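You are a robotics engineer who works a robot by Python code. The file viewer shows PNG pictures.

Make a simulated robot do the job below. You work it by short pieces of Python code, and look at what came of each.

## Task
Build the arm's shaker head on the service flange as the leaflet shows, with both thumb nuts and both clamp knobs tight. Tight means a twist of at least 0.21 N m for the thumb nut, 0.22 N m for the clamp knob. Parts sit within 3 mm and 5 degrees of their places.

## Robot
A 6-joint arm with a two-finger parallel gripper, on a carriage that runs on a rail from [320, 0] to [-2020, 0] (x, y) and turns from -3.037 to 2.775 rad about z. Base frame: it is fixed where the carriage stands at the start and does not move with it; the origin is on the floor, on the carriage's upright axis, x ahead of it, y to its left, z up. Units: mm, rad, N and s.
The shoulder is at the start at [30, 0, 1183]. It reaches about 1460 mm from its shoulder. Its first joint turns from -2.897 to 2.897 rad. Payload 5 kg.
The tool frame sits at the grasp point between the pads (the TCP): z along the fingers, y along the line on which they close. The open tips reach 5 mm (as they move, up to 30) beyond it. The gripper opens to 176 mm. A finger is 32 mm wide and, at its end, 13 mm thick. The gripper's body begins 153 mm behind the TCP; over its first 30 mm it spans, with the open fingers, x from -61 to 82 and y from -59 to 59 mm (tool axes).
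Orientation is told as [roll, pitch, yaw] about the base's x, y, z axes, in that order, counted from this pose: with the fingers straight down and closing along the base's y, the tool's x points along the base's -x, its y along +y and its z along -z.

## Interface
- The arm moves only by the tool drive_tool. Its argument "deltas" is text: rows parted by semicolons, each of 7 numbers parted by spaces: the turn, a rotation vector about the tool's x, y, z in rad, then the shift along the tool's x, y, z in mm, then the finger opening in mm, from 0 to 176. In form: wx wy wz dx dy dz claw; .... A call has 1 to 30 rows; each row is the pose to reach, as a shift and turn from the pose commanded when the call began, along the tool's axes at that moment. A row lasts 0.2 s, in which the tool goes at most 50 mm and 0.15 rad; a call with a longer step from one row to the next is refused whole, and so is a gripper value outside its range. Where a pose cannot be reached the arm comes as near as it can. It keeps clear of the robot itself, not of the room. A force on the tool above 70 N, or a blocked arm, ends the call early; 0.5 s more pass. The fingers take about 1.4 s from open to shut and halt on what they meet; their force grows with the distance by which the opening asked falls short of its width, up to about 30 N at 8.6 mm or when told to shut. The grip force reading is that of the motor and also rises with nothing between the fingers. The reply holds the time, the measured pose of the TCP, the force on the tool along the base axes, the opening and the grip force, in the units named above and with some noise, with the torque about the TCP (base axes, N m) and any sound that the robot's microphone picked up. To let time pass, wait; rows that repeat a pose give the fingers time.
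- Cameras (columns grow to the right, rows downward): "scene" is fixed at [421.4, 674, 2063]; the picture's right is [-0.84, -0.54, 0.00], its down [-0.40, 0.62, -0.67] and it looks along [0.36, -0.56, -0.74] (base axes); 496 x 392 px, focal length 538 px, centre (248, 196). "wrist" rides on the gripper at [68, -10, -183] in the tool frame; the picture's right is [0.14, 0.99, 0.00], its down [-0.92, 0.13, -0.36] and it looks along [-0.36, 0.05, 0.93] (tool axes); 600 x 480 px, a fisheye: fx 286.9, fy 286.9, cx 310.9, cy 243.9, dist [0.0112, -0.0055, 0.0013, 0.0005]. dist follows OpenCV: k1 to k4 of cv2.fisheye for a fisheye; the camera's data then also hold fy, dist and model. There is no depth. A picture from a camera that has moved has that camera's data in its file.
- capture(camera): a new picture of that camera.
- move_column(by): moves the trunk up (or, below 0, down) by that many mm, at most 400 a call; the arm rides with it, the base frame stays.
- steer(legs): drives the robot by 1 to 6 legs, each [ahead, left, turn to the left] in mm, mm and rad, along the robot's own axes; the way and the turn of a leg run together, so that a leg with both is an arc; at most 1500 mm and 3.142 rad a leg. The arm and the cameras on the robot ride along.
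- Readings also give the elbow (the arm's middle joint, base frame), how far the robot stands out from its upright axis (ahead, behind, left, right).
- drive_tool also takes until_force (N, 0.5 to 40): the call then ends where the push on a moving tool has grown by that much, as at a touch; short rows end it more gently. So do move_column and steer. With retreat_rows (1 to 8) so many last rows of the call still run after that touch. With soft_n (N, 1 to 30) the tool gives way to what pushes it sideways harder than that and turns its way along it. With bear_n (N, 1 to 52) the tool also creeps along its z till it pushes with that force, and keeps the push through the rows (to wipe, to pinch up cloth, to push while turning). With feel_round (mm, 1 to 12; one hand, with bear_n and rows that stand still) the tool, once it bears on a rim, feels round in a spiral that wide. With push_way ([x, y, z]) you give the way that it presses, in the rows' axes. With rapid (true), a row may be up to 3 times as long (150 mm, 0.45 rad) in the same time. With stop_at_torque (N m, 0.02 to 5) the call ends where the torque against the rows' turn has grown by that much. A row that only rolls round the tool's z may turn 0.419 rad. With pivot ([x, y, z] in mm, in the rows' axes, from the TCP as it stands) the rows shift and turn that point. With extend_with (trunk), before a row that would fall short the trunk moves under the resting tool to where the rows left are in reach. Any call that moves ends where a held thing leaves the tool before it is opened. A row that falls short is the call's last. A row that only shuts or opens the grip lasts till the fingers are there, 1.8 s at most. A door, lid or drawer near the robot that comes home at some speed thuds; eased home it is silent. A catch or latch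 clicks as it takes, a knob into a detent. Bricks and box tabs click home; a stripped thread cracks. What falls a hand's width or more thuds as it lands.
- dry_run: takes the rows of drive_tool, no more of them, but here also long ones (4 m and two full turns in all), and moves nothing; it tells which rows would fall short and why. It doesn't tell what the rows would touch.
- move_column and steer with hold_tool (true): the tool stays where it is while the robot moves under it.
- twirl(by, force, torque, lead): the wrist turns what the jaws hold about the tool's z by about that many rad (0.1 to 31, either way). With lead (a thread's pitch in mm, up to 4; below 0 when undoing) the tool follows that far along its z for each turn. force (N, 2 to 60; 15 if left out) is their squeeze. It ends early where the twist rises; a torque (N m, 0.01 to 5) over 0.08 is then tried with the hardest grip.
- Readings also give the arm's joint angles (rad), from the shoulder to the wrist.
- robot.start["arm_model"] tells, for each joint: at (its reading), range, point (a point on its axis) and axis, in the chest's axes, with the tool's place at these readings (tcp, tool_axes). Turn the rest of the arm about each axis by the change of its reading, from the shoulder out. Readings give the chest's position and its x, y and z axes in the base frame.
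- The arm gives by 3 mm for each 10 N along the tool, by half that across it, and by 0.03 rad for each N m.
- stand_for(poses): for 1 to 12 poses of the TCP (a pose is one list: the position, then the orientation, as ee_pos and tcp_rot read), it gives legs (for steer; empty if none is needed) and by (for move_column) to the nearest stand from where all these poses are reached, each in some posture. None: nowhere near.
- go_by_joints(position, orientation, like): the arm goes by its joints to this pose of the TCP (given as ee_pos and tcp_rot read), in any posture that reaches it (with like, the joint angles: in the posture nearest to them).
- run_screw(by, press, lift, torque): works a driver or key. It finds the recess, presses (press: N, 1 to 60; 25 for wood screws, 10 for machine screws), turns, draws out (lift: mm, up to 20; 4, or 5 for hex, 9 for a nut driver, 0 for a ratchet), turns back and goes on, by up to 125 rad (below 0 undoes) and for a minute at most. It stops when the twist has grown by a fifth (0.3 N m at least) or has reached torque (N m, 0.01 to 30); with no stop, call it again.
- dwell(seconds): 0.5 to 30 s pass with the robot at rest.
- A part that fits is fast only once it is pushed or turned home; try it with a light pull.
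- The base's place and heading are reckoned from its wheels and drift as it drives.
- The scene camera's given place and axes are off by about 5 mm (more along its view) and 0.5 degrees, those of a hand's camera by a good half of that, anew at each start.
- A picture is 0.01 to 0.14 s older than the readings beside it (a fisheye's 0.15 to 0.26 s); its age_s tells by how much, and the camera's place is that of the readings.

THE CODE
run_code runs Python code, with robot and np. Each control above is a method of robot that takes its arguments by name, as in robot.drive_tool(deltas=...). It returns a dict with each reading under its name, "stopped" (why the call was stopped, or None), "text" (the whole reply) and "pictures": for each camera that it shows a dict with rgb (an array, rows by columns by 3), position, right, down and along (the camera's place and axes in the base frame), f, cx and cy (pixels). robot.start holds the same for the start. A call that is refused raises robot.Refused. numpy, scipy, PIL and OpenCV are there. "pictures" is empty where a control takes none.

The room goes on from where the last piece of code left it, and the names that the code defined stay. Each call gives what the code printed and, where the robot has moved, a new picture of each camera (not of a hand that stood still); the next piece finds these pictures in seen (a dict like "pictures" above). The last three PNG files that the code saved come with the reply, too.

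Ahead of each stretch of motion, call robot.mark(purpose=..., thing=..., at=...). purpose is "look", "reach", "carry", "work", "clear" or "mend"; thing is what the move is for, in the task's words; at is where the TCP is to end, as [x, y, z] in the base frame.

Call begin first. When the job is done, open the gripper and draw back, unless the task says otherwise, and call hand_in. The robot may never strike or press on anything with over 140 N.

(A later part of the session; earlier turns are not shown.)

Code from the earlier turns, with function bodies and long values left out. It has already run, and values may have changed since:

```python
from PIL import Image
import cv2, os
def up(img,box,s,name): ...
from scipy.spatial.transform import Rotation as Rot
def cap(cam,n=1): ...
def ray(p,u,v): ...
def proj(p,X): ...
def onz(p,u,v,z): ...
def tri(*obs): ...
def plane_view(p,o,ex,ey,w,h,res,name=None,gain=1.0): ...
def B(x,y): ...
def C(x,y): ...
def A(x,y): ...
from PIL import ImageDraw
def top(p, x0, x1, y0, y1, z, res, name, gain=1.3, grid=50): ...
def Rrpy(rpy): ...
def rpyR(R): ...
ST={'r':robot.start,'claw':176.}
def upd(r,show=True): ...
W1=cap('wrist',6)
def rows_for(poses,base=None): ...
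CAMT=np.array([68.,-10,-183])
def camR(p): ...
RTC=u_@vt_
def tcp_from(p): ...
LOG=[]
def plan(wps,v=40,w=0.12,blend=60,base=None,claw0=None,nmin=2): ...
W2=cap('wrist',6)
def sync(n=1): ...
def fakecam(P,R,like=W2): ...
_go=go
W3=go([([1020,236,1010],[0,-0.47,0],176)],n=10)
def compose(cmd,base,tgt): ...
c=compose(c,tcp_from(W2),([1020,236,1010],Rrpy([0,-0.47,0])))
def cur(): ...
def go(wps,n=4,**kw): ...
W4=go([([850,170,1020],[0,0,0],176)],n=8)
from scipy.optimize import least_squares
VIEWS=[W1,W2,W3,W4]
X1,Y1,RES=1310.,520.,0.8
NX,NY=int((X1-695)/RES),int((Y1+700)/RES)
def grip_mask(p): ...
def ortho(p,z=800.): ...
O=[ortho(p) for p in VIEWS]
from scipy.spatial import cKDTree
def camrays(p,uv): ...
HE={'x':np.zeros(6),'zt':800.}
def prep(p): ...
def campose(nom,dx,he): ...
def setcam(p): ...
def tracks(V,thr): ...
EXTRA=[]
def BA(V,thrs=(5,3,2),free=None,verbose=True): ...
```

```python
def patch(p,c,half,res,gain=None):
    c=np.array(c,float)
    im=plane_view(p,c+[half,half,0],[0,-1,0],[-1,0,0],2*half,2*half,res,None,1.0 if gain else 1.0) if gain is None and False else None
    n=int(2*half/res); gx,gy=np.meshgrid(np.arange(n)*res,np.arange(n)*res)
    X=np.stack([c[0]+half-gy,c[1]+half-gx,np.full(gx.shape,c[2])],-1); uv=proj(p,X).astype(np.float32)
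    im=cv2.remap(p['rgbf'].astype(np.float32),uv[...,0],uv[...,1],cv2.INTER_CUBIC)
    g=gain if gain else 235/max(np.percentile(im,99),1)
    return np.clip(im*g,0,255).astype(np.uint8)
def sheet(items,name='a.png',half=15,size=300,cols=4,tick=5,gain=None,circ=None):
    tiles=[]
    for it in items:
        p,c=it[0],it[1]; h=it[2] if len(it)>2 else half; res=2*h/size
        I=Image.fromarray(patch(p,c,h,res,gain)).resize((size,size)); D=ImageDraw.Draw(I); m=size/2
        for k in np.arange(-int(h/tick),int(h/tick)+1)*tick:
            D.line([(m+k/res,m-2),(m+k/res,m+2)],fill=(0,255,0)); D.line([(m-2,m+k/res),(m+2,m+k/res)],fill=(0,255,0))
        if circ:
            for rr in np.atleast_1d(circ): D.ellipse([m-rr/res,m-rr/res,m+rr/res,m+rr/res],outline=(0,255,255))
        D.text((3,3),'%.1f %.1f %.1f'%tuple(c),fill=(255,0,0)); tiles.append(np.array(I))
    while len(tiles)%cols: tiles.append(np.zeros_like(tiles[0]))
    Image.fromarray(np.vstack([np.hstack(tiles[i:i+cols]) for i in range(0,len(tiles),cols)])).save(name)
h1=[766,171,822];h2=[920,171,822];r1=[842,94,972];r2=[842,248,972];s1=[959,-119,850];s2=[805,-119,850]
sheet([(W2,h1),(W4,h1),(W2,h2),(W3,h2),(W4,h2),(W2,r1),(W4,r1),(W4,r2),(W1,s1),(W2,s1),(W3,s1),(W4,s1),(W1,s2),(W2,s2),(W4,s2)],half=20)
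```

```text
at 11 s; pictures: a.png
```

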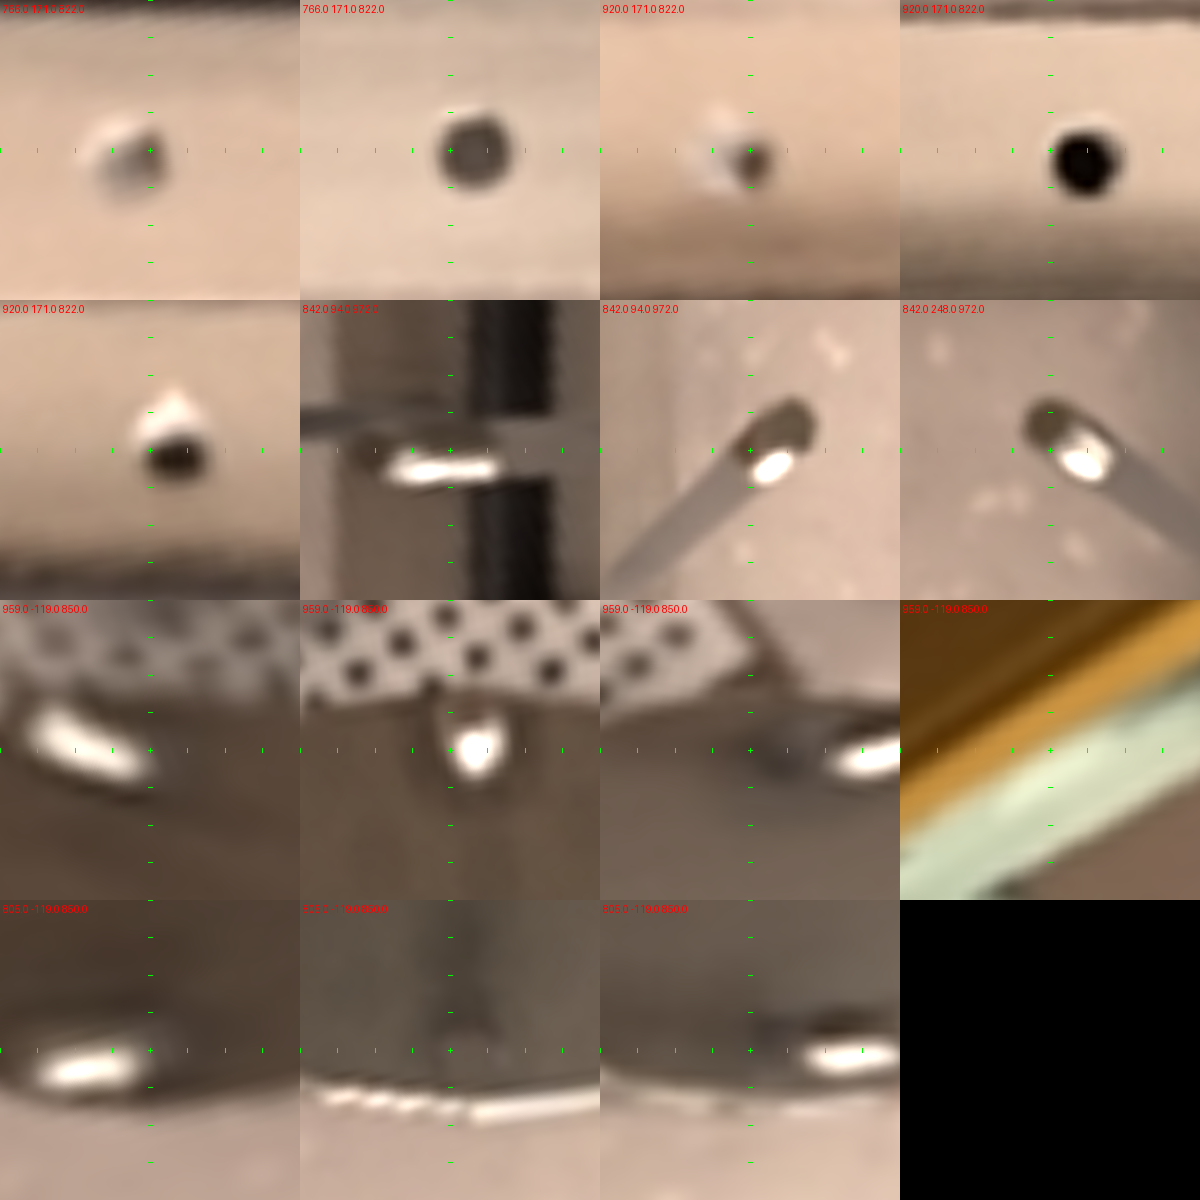

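```python
from scipy.ndimage import map_coordinates
def edgefit(model,x0,views,rng=(3,1.5,1.0),minc=4,name=None,free=None,zoom=None,sign=0,chan=None):
    """model(x,p)-> (X[n,3], X2[n,3]) points and a close neighbour along the curve. returns fitted x"""
    x=np.array(x0,float); free=list(range(len(x))) if free is None else list(free)
    for R_ in rng:
        obs=[]
        for p in views:
            X,X2=model(x,p); u=proj(p,X); t=proj(p,X2)-u; t/=np.linalg.norm(t,axis=1)[:,None]+1e-12; nrm=np.stack([t[:,1],-t[:,0]],1)
            s=np.arange(-R_-.5,R_+.51,0.1); q=u[:,None,:]+s[None,:,None]*nrm[:,None,:]
            img=p['rgbf'] if chan is None else chan(p['rgbf'])[...,None]
            pr=np.stack([map_coordinates(img[...,k],[q[...,1],q[...,0]],order=3,mode='nearest') for k in range(img.shape[2])],-1)
            gd=pr[:,10:]-pr[:,:-10]
            g=np.linalg.norm(gd,axis=2) if sign==0 else sign*gd.sum(2)/np.sqrt(gd.shape[2])
            ss=(s[10:]+s[:-10])/2; k=g.argmax(1)
            ok=(g.max(1)>minc)&(k>0)&(k<len(ss)-1)&(u[:,0]>2)&(u[:,0]<597)&(u[:,1]>2)&(u[:,1]<477)
            obs.append((p,u+ss[k][:,None]*nrm,nrm,ok))
        def f(z):
            y=x.copy(); y[free]=z
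            return np.concatenate([(((proj(p,model(y,p)[0])-e)*nr).sum(1))[ok] for p,e,nr,ok in obs])
        sol=least_squares(f,x[free],loss='cauchy',f_scale=0.25); x[free]=sol.x
    r=f(sol.x); J=sol.jac
    try: sd=np.sqrt(np.diag(np.linalg.inv(J.T@J)))*0.3
    except: sd=0
    print('fit',np.round(x,3),'sd',np.round(sd,3),'n',len(r),'med res %.2f'%np.median(abs(r)))
    if name:
        tiles=[]
        for p,e,nr,ok in obs:
            u=proj(p,model(x,p)[0]); c=(u.min(0)+u.max(0))/2; h=int((u.max(0)-u.min(0)).max()/2+8); sz=zoom or (1100 if len(obs)==1 else 700 if len(obs)<3 else 500)
            c=np.round(c).astype(int); I=Image.fromarray(p['rgb']).crop((c[0]-h,c[1]-h,c[0]+h,c[1]+h)); A_=np.array(I.resize((sz,sz),Image.BICUBIC)).astype(float)
            I=Image.fromarray(np.clip(A_*230/np.percentile(A_,99.5),0,255).astype(np.uint8)); D=ImageDraw.Draw(I); k=sz/(2*h)
            for a in (u-c+h+.5)*k: D.ellipse([a[0]-1,a[1]-1,a[0]+1,a[1]+1],fill=(0,255,0))
            tiles.append(np.array(I))
        cols=min(len(tiles),3)
        while len(tiles)%cols: tiles.append(np.zeros_like(tiles[0]))
        Image.fromarray(np.vstack([np.hstack(tiles[i:i+cols]) for i in range(0,len(tiles),cols)])).save(name)
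    return x
def circ_pts(c,r,a):
    f=lambda a:np.stack([c[0]+r*np.cos(a),c[1]+r*np.sin(a),np.full(len(a),c[2])],1)
    return f(a),f(a+0.01)
def far_circle(span=1.5,n=40,c0=None,fullr=0):
    def m(x,p):
        c=x[:3] if c0 is None else c0
        d=np.array(c[:2])-p['position'][:2]; a0=np.arctan2(d[1],d[0])
        a=np.linspace(0,2*np.pi,2*n,endpoint=False) if np.linalg.norm(d)<fullr else a0+np.linspace(-span,span,n)
        return circ_pts(x[:3],x[3],a)
    return m
FL=edgefit(far_circle(c0=[883,-121],fullr=80),[883,-121,840,86],[W1,W2,W4],rng=(5,2,1),name='a.png')
def sq_pts(c,yaw,hx,hy,z,n=14,frac=0.85,sides=(0,1,2,3)):
    e1=np.array([np.cos(yaw),np.sin(yaw),0]); e2=np.array([-np.sin(yaw),np.cos(yaw),0]); c=np.array([c[0],c[1],z]); t=np.linspace(-frac,frac,n)[:,None]
    S_=[(c+e1*hx+t*hy*e2,e2),(c+e2*hy-t*hx*e1,-e1),(c-e1*hx-t*hy*e2,-e2),(c-e2*hy+t*hx*e1,e1)]
    return np.vstack([S_[k][0] for k in sides]),np.vstack([S_[k][0]+S_[k][1]*.5 for k in sides])
h1=[766,167.6,830];h2=[917.7,167,830];r1=[842,92,983];r2=[842,243.6,983];s1=[959,-122,860];s2=[805,-122,860]
sheet([(W2,h1),(W4,h1),(W2,h2),(W3,h2),(W4,h2),(W2,r1),(W4,r1),(W4,r2),(W1,s1),(W2,s1),(W3,s1),(W1,s2),(W2,s2),(W4,s2)],'b.png',half=15)
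up(np.clip(W2['rgbf']*1.7,0,255).astype(np.uint8),(430,85,600,255),6,'c.png')
```

```text
fit [ 882.565 -121.679  851.549   84.122] sd [0.113 0.102 0.269 0.123] n 148 med res 0.21
at 11 s; pictures: a.png, b.png, c.png
```

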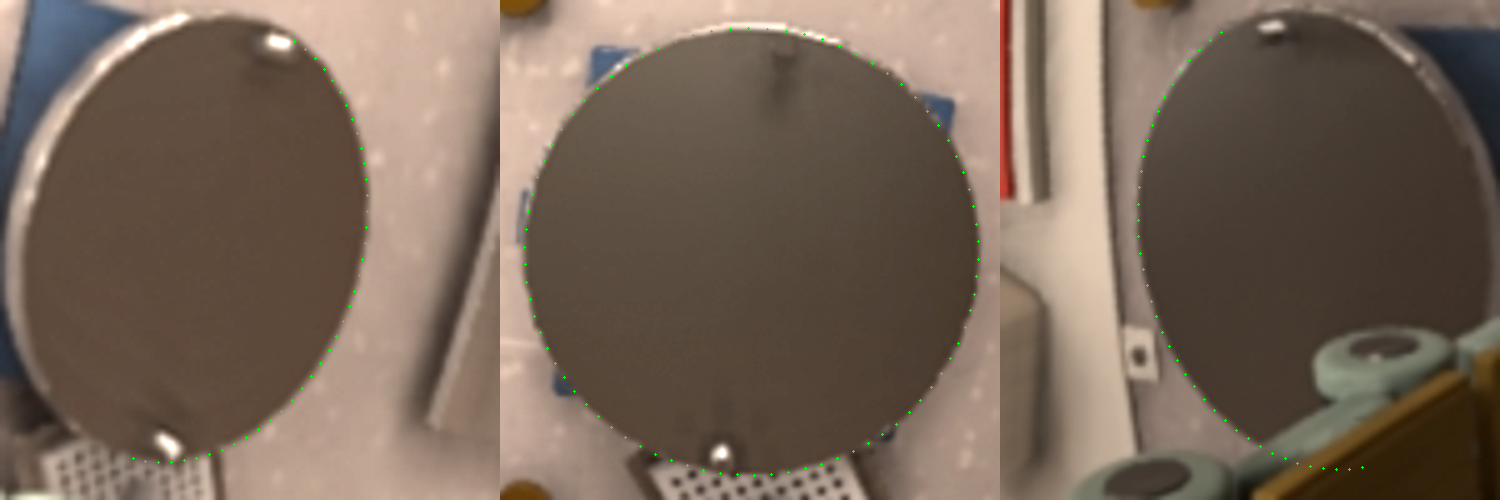

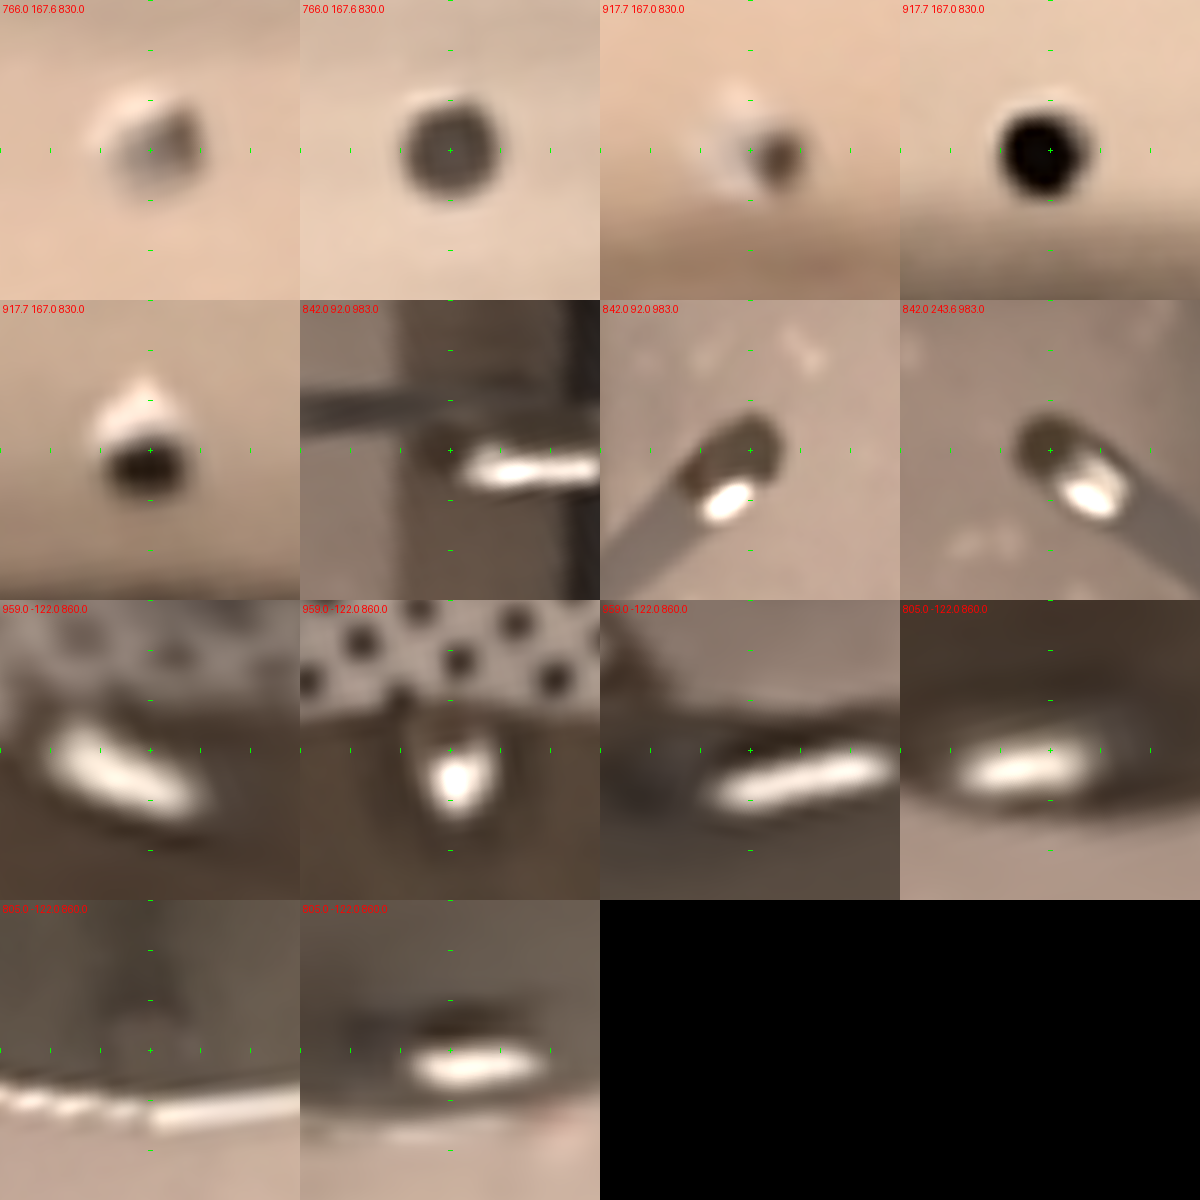

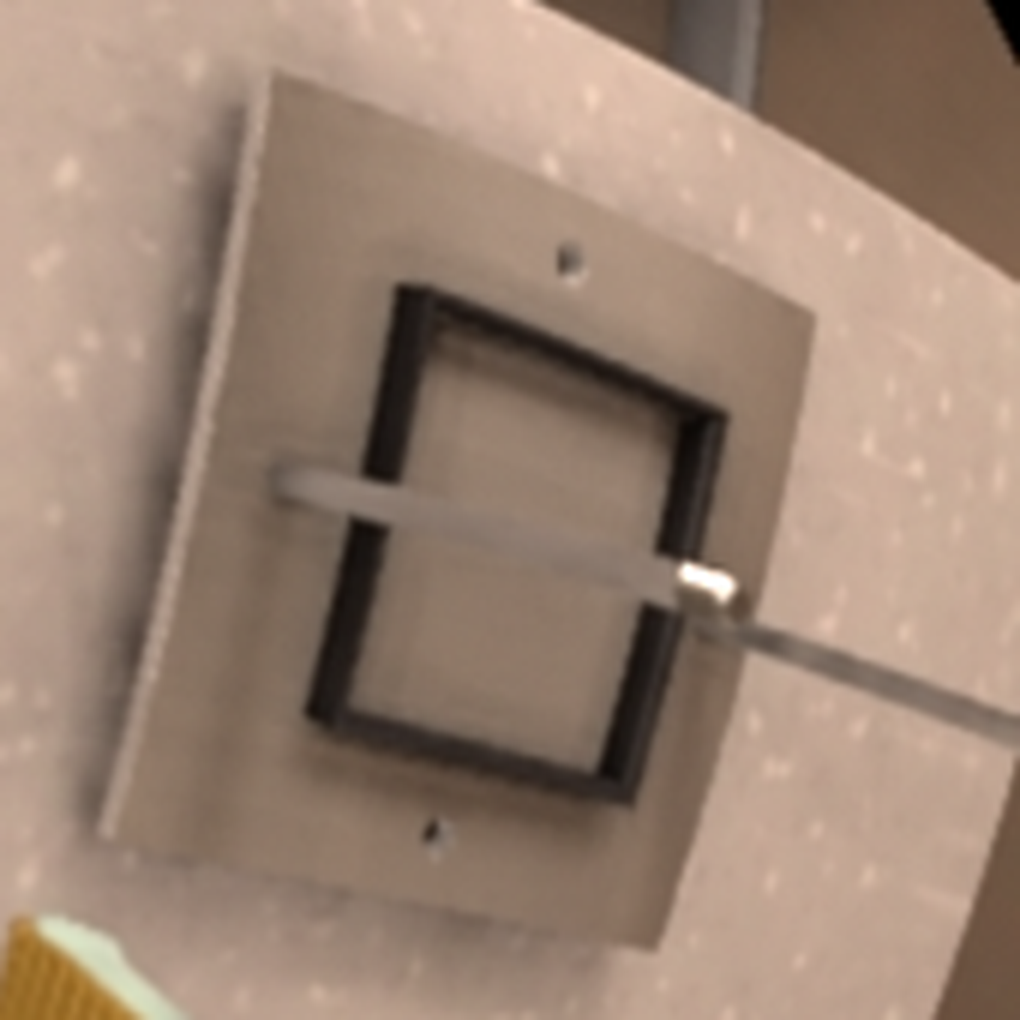

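```python
def toolcam(p,he=None):
    he=HE['x'] if he is None else he
    q=dict(p); Rc=Rot.from_rotvec(he[3:]).as_matrix()@RTC; q['position']=CAMT+he[:3]; q['right'],q['down'],q['along']=Rc[:,0],Rc[:,1],Rc[:,2]; return q
def crop(p,box,s,gain=1.0,grid=10):
    im=np.clip(p['rgbf']*gain,0,255).astype(np.uint8); I=Image.fromarray(im).crop(box); I=I.resize((I.width*s,I.height*s),Image.BICUBIC); D=ImageDraw.Draw(I)
    for u in range(-(-box[0]//grid)*grid,box[2],grid):
        D.text(((u-box[0]+.5)*s-8,0),str(u),fill=(0,255,0))
        for v in range(-(-box[1]//grid)*grid,box[3],grid):
            x,y=(u-box[0]+.5)*s,(v-box[1]+.5)*s; D.line([(x-2,y),(x+2,y)],fill=(0,255,0)); D.line([(x,y-2),(x,y+2)],fill=(0,255,0))
    for v in range(-(-box[1]//grid)*grid,box[3],grid): D.text((0,(v-box[1]+.5)*s-5),str(v),fill=(0,255,0))
    return I
a=crop(W1,(140,195,200,280),10); b=crop(W1,(415,228,475,313),10)
Image.fromarray(np.hstack([np.array(a),np.array(b)])).save('a.png')
q=toolcam(W1)
for X in ([16,-87.85,5],[-16,-87.85,5],[16,87.85,5],[-16,87.85,5]): print(X,proj(q,X),proj(toolcam(W1,np.zeros(6)),X))
```

```text
[16, -87.85, 5] [193.50911612 201.26474542] [192.03433775 201.30187227]
[-16, -87.85, 5] [193.40378222 242.8291069 ] [192.05065157 243.10557961]
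[16, 87.85, 5] [433.26461933 233.90255042] [433.07088979 233.51127566]
[-16, 87.85, 5] [421.85237901 272.43421441] [421.68005654 272.23353684]
at 11 s; pictures: a.png
```

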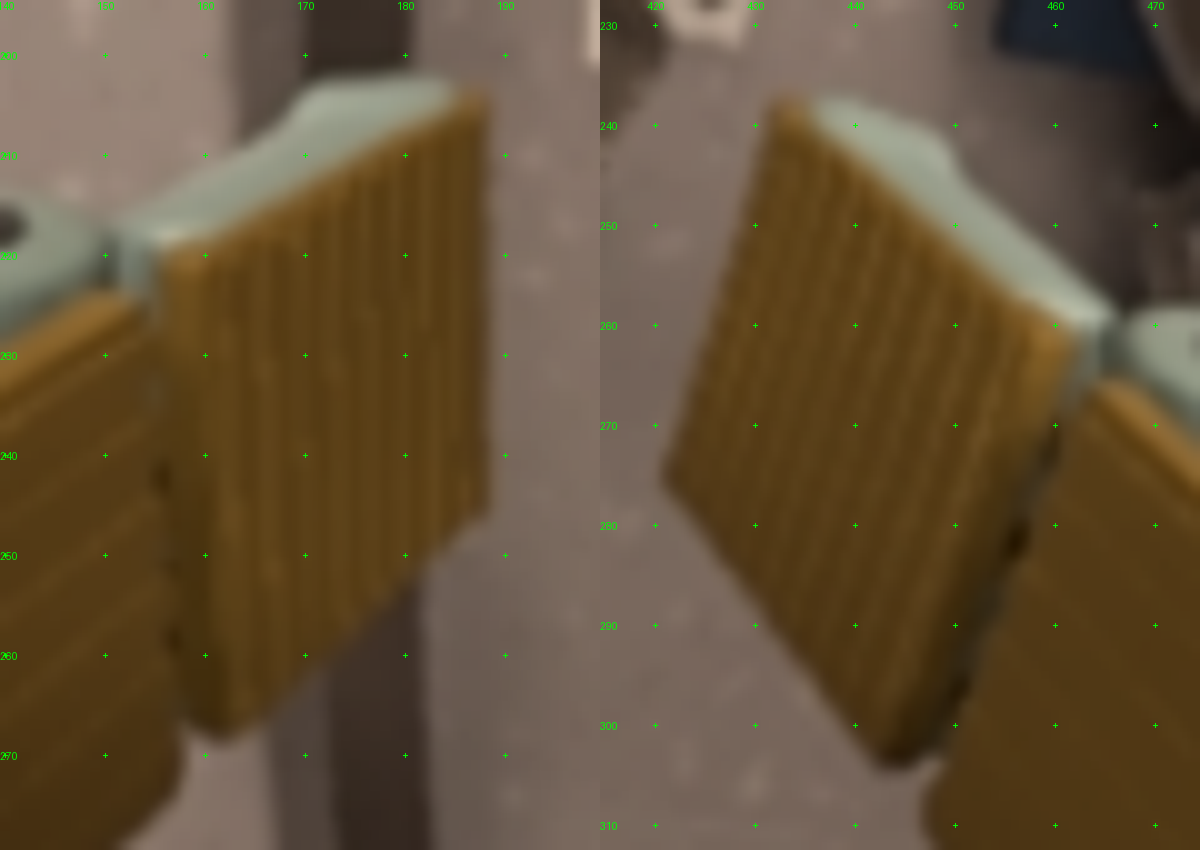

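```python
TIPS=camrays(W1,[(188.5,204.0),(188.3,246.0),(431.5,237.0),(420.6,275.0)])
def tipres(he,show=False):
    Rc=Rot.from_rotvec(he[3:]).as_matrix()@RTC; C=CAMT+he[:3]; d=TIPS@Rc.T; s=d[:,:2]/d[:,2:]
    h=175.7/((s[2,1]+s[3,1]-s[0,1]-s[1,1])/2); X=C[:2]+s*h
    if show: print(np.round(X,2),'ztip',C[2]+h)
    return np.array([X[:,0].mean()/.3,X[:,1].mean()/.3,(X[0,0]+X[1,0]-X[2,0]-X[3,0])/2/.4,(X[0,1]+X[2,1]-X[1,1]-X[3,1])/2/.4,(C[2]+h-5)/2.])
tipres(HE['x'],True)
EXTRA[:]=[tipres]
import inspect
src_prior=[.8,.8,.8,.003,.003,.003]
BA.__code__=BA.__code__  # unchanged
def BA(V,thrs=(3,2),free=None,verbose=True):
    for p in V: prep(p)
    allfree=free is None
    fi=list(range(len(V))) if allfree else [i for i,p in enumerate(V) if any(p is q for q in free)]
    sc_=np.array([1,1,1,1e3,1e3,1e3])
    for thr in thrs:
        lab,vi,rr,n=tracks(V,thr)
        if not allfree:
            k=np.isin(lab,lab[np.isin(vi,fi)]); lab,vi,rr=lab[k],vi[k],rr[k]
        base=[campose(p['nom'],p['dx'],HE['x']) for p in V]
        def f(x,full=False):
            he=x[-7:-1]/sc_ if allfree else HE['x']; zt=800+x[-1] if allfree else HE['zt']
            cp=list(base); pr=[]
            for a,i in enumerate(fi):
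                dx=x[6*a:6*a+6]/sc_; cp[i]=campose(V[i]['nom'],dx,he); pr.append(dx/src_prior)
            C=np.array([c[0] for c in cp])[vi]; Rc=np.array([c[1] for c in cp])[vi]
            d=np.einsum('nij,nj->ni',Rc,rr); t=(zt-C[:,2])/d[:,2]; X=C+d*t[:,None]; w=(d[:,2]/t)**2
            M=np.stack([np.bincount(lab,w*X[:,k],n) for k in range(3)],1)/(np.bincount(lab,w,n)[:,None]+1e-30)
            e=M[lab]-C; e/=np.linalg.norm(e,axis=1)[:,None]; e=np.einsum('nji,nj->ni',Rc,np.cross(e,d))*287
            if full: return np.linalg.norm(e,axis=1)
            nr=np.linalg.norm(e,axis=1)/0.15; e=e/0.15*(np.sqrt(4*np.log1p(nr**2/4)+1e-12)/(nr+1e-6))[:,None]
            out=[e.ravel()]+pr
            if allfree: out+=[he/[2,2,2,.004,.004,.004]]+[g(he) for g in EXTRA]
            return np.concatenate(out)
        x0=np.concatenate([V[i]['dx']*sc_ for i in fi]+([HE['x']*sc_,[HE['zt']-800]] if allfree else []))
        s=least_squares(f,x0+1e-3,max_nfev=15,x_scale=1.0,diff_step=None)
        for a,i in enumerate(fi): V[i]['dx']=s.x[6*a:6*a+6]/sc_
        if allfree: HE['x']=s.x[-7:-1]/sc_; HE['zt']=800+s.x[-1]
        for p in V: setcam(p)
    e=f(s.x,True)
    if verbose:
        sd=np.sqrt(np.diag(np.linalg.inv(s.jac.T@s.jac)))
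        if allfree: print('HE',np.round(HE['x']*sc_,2),'+-',np.round(sd[-7:-1],2),'zt',round(HE['zt'],2),'+-',round(sd[-1],2))
        for a,i in enumerate(fi):
            if allfree and verbose==2: continue
            print(' view',i,'n',(vi==i).sum(),'med %.2f'%(np.median(e[vi==i]) if (vi==i).any() else 0),'dx',np.round(V[i]['dx']*sc_,1),'P',np.round(V[i]['P'],1),np.round(rpyR(V[i]['R']),4))
BA(VIEWS); tipres(HE['x'],True)
FL=edgefit(far_circle(c0=[883,-121],fullr=80),FL,[W1,W2,W4],rng=(3,1.5,1))
print(onz(W4,170+200/4-.5,70+528/4-.5,983),onz(W4,170+926/4-.5,70+628/4-.5,983),onz(W4,170+601/4-.5,70+221/4-.5,830))
```

```text
[[ 14.67 -90.16]
 [-17.45 -90.54]
 [ 14.52  85.17]
 [-16.56  85.53]] ztip 1.2226152456107968
HE [ 1.49  2.5   0.72  3.51  0.08 -0.25] +- [0.39 0.46 1.21 1.41 1.44 1.45] zt 800.05 +- 1.41
 view 0 n 77 med 0.06 dx [-0.8  0.3 -0.2  0.2  0.5  1.5] P [ 901.7 -476.6 1097.9] [ 0.001   0.0025 -0.0014]
 view 1 n 193 med 0.05 dx [ 1.3 -0.5 -0.5 -3.5  1.7 -7.8] P [ 920.5 -125.2 1009.8] [-0.0113  0.001  -0.0009]
 view 2 n 127 med 0.05 dx [-0.5  0.8 -0.  -5.4  3.4  5.3] P [1022.5  235.2 1012.7] [ 0.0037 -0.4664 -0.0006]
 view 3 n 164 med 0.06 dx [-0.1 -0.6  0.7  1.9 -6.4  0.4] P [ 850.2  169.7 1019.4] [ 0.0043 -0.0108  0.0025]
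[[ 15.93 -87.7 ]
 [-16.17 -88.11]
 [ 15.59  87.64]
 [-15.5   87.95]] ztip 3.006881809636525
fit [ 881.53  -119.245  849.671   84.132] sd [0.111 0.099 0.263 0.12 ] n 148 med res 0.20
[839.39976184  95.25551794 983.        ] [839.69336304 244.55359119 983.        ] [765.21805524 169.93147606 830.        ]
at 11 s; pictures: none, as the robot has not moved
```

```python
q=toolcam(W1)
def onx(q,u,v,x):
    d=ray(q,u,v); o=np.array(q['position']); return o+d*(x-o[0])/d[0]
def ony(q,u,v,y):
    d=ray(q,u,v); o=np.array(q['position']); return o+d*(y-o[1])/d[1]
for uv,x in (((188.5,204),16),((160,221),16),((164,267.5),-16),((153,226),16),((157.5,272),-16),((109,257),16),((117,311),-16),((431.5,237),16),((456,260),16),((442,304),-16),((464,268),16),((446.5,308),-16),((505,305),16),((481,354),-16)):
    print(uv,np.round(onx(q,*uv,x),1))
crop(W4,(40,190,200,380),6,1.6).save('a.png')
```

```text
(188.5, 204) [ 16.  -87.6   2.8]
(160, 221) [ 16.  -88.3 -38.4]
(164, 267.5) [-16.  -89.6 -34.7]
(153, 226) [ 16.  -87.9 -47.6]
(157.5, 272) [-16.  -90.8 -41.5]
(109, 257) [ 16.  -87.2 -89.8]
(117, 311) [-16.  -92.3 -85.7]
(431.5, 237) [16.  86.9  1.6]
(456, 260) [ 16.   87.1 -38.7]
(442, 304) [-16.   89.4 -37.2]
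(464, 268) [ 16.   86.9 -49.9]
(446.5, 308) [-16.   90.8 -41.8]
(505, 305) [ 16.   90.3 -89.1]
(481, 354) [-16.   93.4 -86.6]
at 11 s; pictures: a.png
```

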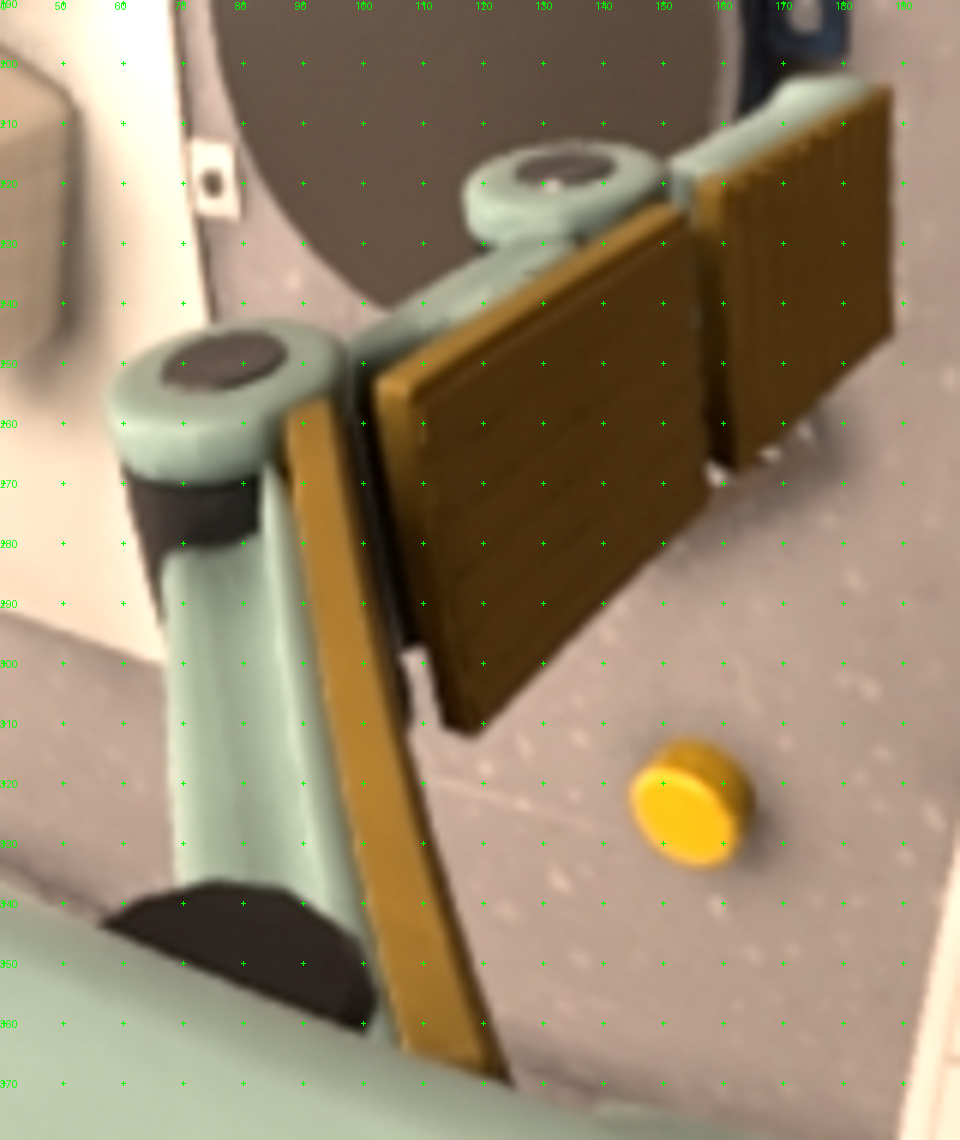

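```python
def loc(p,verbose=True):
    prep(p)
    if not any(p is q for q in VIEWS): VIEWS.append(p)
    BA(VIEWS,thrs=(6,3,2),free=[p],verbose=verbose); return p
W5=go([([841,170,990],[0,0,0],176),([840.6,170,938],[0,0,0],176)],v=25,blend=20,until_force=8); loc(W5)
q=W5
top(W5,730,950,50,290,828,0.25,'a.png',1.8,grid=10)
```

```text
pos [840.2, 170.5, 936.0] rot [-0.002, -0.001, 0.0] F [0.0, 0.1, -0.3] T [0.04, -0.02, 0.0] w 175.7 gf 0.2 stopped None
    joint angles: [-0.335, 0.539, 0.0, 2.374, -0.012, 0.229, 0.344] | joints allow a turn about the tool's z of: [2.618, -3.316]
    cam-tcp [839.4 170.6 935.7] [-0.0019  0.0003 -0.0003]
 view 4 n 196 med 0.07 dx [ 2.3 -1.4  2.4  0.5 -0.6  2.5] P [841.7 169.2 938.1] [-0.0014 -0.0003  0.0022]
at 15 s; pictures: scene, wrist, a.png
```

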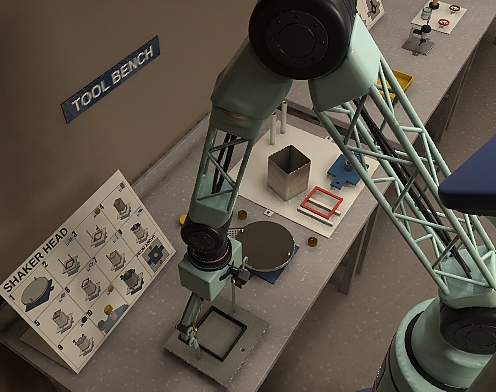

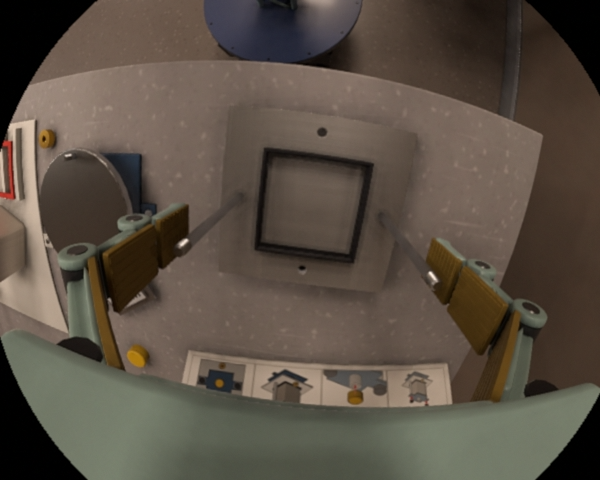

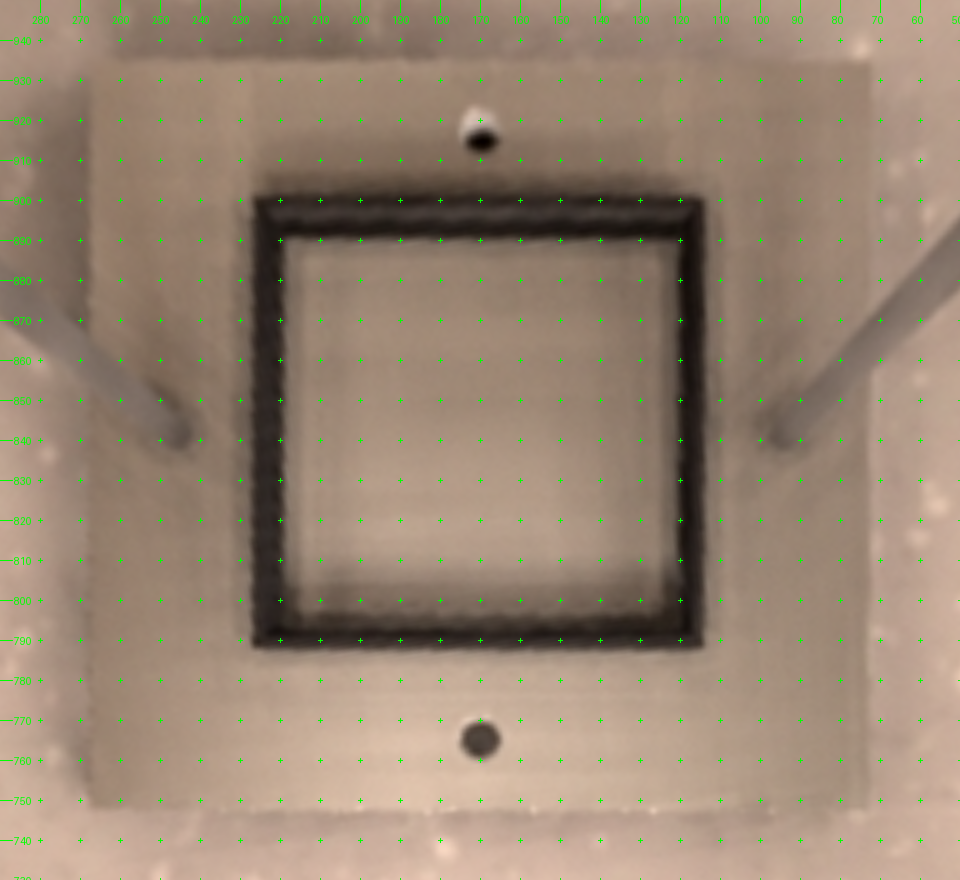

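```python
def grip(c,n=4,rep=1,look=True,**kw):
    r=robot.drive_tool(deltas='; '.join(['0 0 0 0 0 0 %.1f'%c]*rep),**kw); ST['claw']=c; upd(r)
    if look:
        p=sync(n); p['width']=r['gripper_width']; return p
W6=grip(140,rep=2)
print(ST['r']['gripper_width'])
if 152<ST['r']['gripper_width']<166:
    robot.mark(purpose='carry',thing='base plate onto the service flange',at=[881.5,-119.2,960])
    W7=go([([840.6,170,1012],[0,0,0],140),([881.2,-119.2,1012],[0,0,0],140),([881.2,-119.2,996],[0,0,0],140)],v=28,blend=[35,16],n=8); loc(W7)
    up(np.clip(W7['rgbf']*1.5,0,255).astype(np.uint8),(170,70,470,370),4,'a.png')
```

```text
pos [840.2, 170.4, 936.2] rot [-0.003, -0.008, 0.001] F [1.0, -3.2, 1.2] T [-1.24, 0.13, -0.19] w 159.4 gf 30.0 stopped None
    mean force: [-0.16, 0.36, 0.84] | joint angles: [-0.335, 0.539, 0.0, 2.377, -0.019, 0.22, 0.351] | joints allow a turn about the tool's z of: [2.618, -3.316]
    cam-tcp [841.3 170.7 936.2] [-0.0007 -0.0066  0.0027]
159.4
pos [881.6, -118.5, 994.1] rot [0.0, -0.003, 0.0] F [-0.4, 0.3, -8.2] T [0.01, 0.0, 0.01] w 159.4 gf 29.3 stopped None
    joint angles: [0.213, 0.459, 0.0, 2.293, -0.007, 0.389, -0.211] | joints allow a turn about the tool's z of: [3.142, -2.793]
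    cam-tcp [ 882.  -118.1  992.6] [-0.0021  0.0007  0.0003]
 view 5 n 197 med 0.07 dx [ 0.7 -0.3  1.6 -0.4 -2.6  0.7] P [ 882.7 -118.3  994.2] [-0.0026 -0.0019  0.001 ]
at 20 s; pictures: scene, wrist, a.png
```

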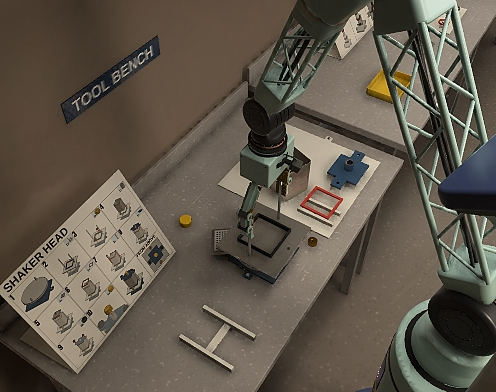

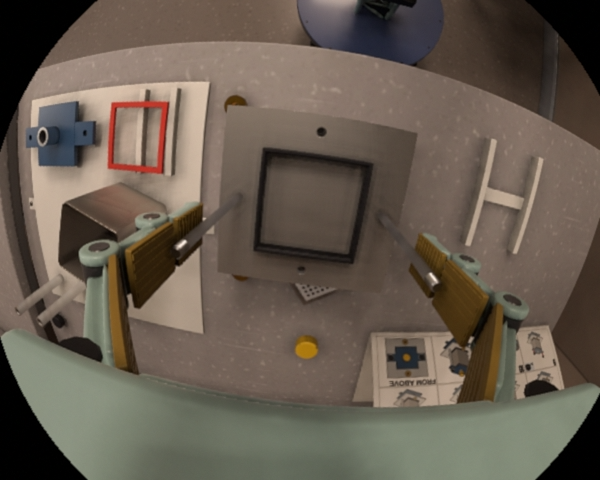

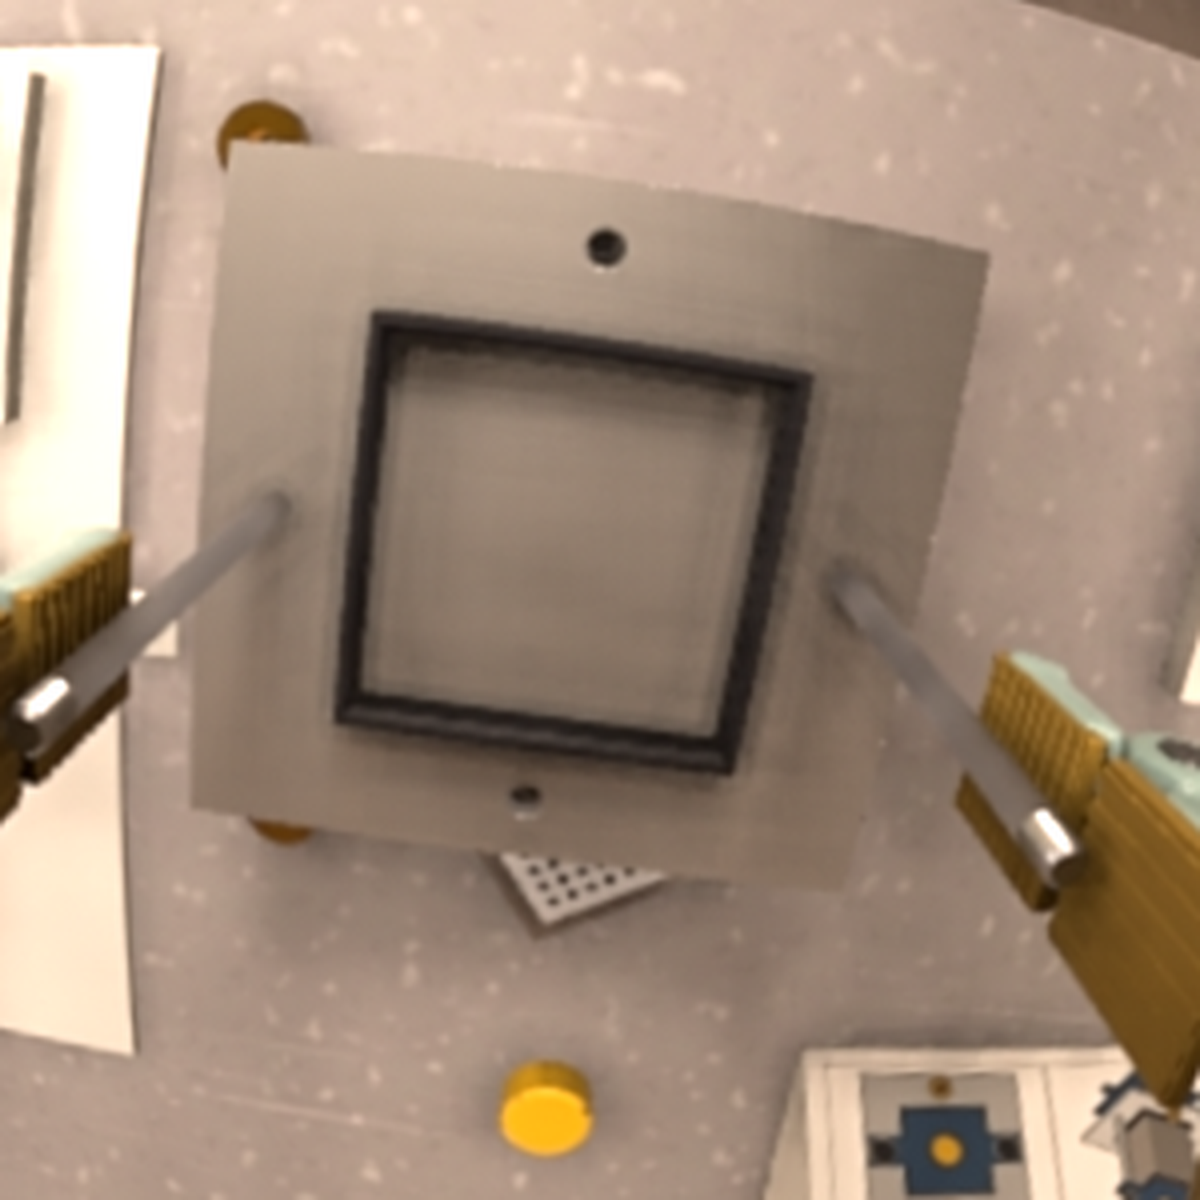

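```python
BA(VIEWS,verbose=2)
FL=edgefit(far_circle(c0=[883,-121],fullr=80),FL,[W1,W2,W4,W5],rng=(2,1))
def hole(z,r=4.9,n=30):
    return lambda x,p: circ_pts([x[0],x[1],z],x[2],np.linspace(0,2*np.pi,n,endpoint=False))
def sqm(z,n=14,frac=.85,sides=(0,1,2,3)):
    return lambda x,p: sq_pts(x[:2],x[2],x[3],x[4],z if z is not None else x[5],n,frac,sides)
a=edgefit(sqm(None),[841.3,170,0,93.8,97.2,828],[W4,W5],rng=(2,1),minc=3)
b=edgefit(sqm(None),[882,-119,0,a[3],a[4],884],[W7],rng=(3,1.5,1),minc=3,free=[0,1,2,5])
h=edgefit(hole(a[5]),[765,170,4.9],[W5],rng=(2,1))
h=edgefit(hole(b[5]),[806,-119,4.9],[W7],rng=(2,1))
z=b[5]
sheet([(W5,[765.2,170,a[5]]),(W5,[917.3,170,a[5]]),(W7,[FL[0]-76,FL[1],z]),(W7,[FL[0]+76,FL[1],z]),(W2,[FL[0]-76,FL[1],868]),(W2,[FL[0]+76,FL[1],868]),(W5,[FL[0]-76,FL[1],868]),(W1,[FL[0]+76,FL[1],868])],half=12,tick=2,size=360,circ=[4,5])
```

```text
HE [ 1.63  2.48  0.04  3.6  -0.46 -0.84] +- [0.37 0.42 1.18 1.18 1.19 1.34] zt 799.56 +- 1.34
fit [ 881.017 -119.159  849.46    84.164] sd [0.109 0.106 0.213 0.116] n 173 med res 0.21
fit [ 8.40230e+02  1.70644e+02 -3.00000e-03  9.35320e+01  9.71880e+01
  8.29039e+02] sd [3.610e-01 1.130e-01 1.000e-03 4.980e-01 5.490e-01 1.658e+00] n 93 med res 0.20
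fit [ 881.634 -118.273   -0.      93.532   97.188  887.094] sd [0.12  0.112 0.002 0.273] n 50 med res 0.20
fit [764.403 170.414   4.629] sd [0.106 0.105 0.075] n 30 med res 0.11
fit [ 805.692 -118.171    4.563] sd [0.099 0.106 0.073] n 30 med res 0.10
at 20 s; pictures: a.png
```

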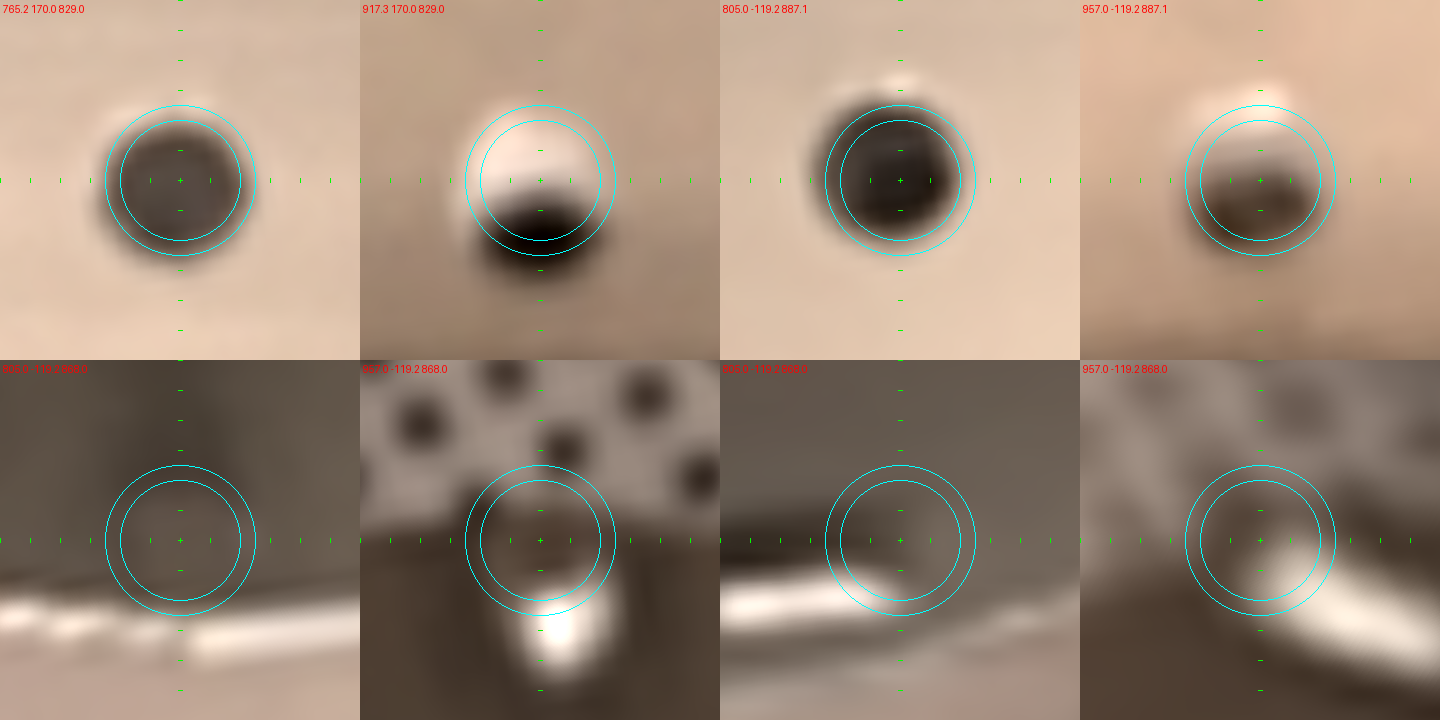

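```python
W8=go([([880.6,-120.4,989],[0,0,-0.002],140),([880.6,-120.4,958],[0,0,-0.002],140)],v=3.5,blend=2,until_force=7,n=6); loc(W8)
up(np.clip(W8['rgbf']*1.5,0,255).astype(np.uint8),(170,70,470,370),4,'a.png')
```

```text
pos [881.0, -119.8, 966.6] rot [-0.002, -0.003, 0.0] F [-0.7, -0.3, -8.8] T [0.0, -0.05, -0.04] w 159.4 gf 29.6 stopped stopped in row 12: the force on the tool changed by as much as was asked; the commanded pose now lies on the row's line, as far along as the tool got
    joint angles: [0.216, 0.504, 0.0, 2.309, -0.01, 0.328, -0.208] | joints allow a turn about the tool's z of: [3.142, -2.793]
    cam-tcp [ 882.1 -120.6  965.3] [-0.0015  0.0005  0.0015]
    (cmd resynced)
 view 6 n 218 med 0.07 dx [-1.1  0.8  0.6 -2.  -1.2 -0.4] P [ 881.  -119.8  965.9] [-0.0035 -0.0008  0.001 ]
at 23 s; pictures: scene, wrist, a.png
```

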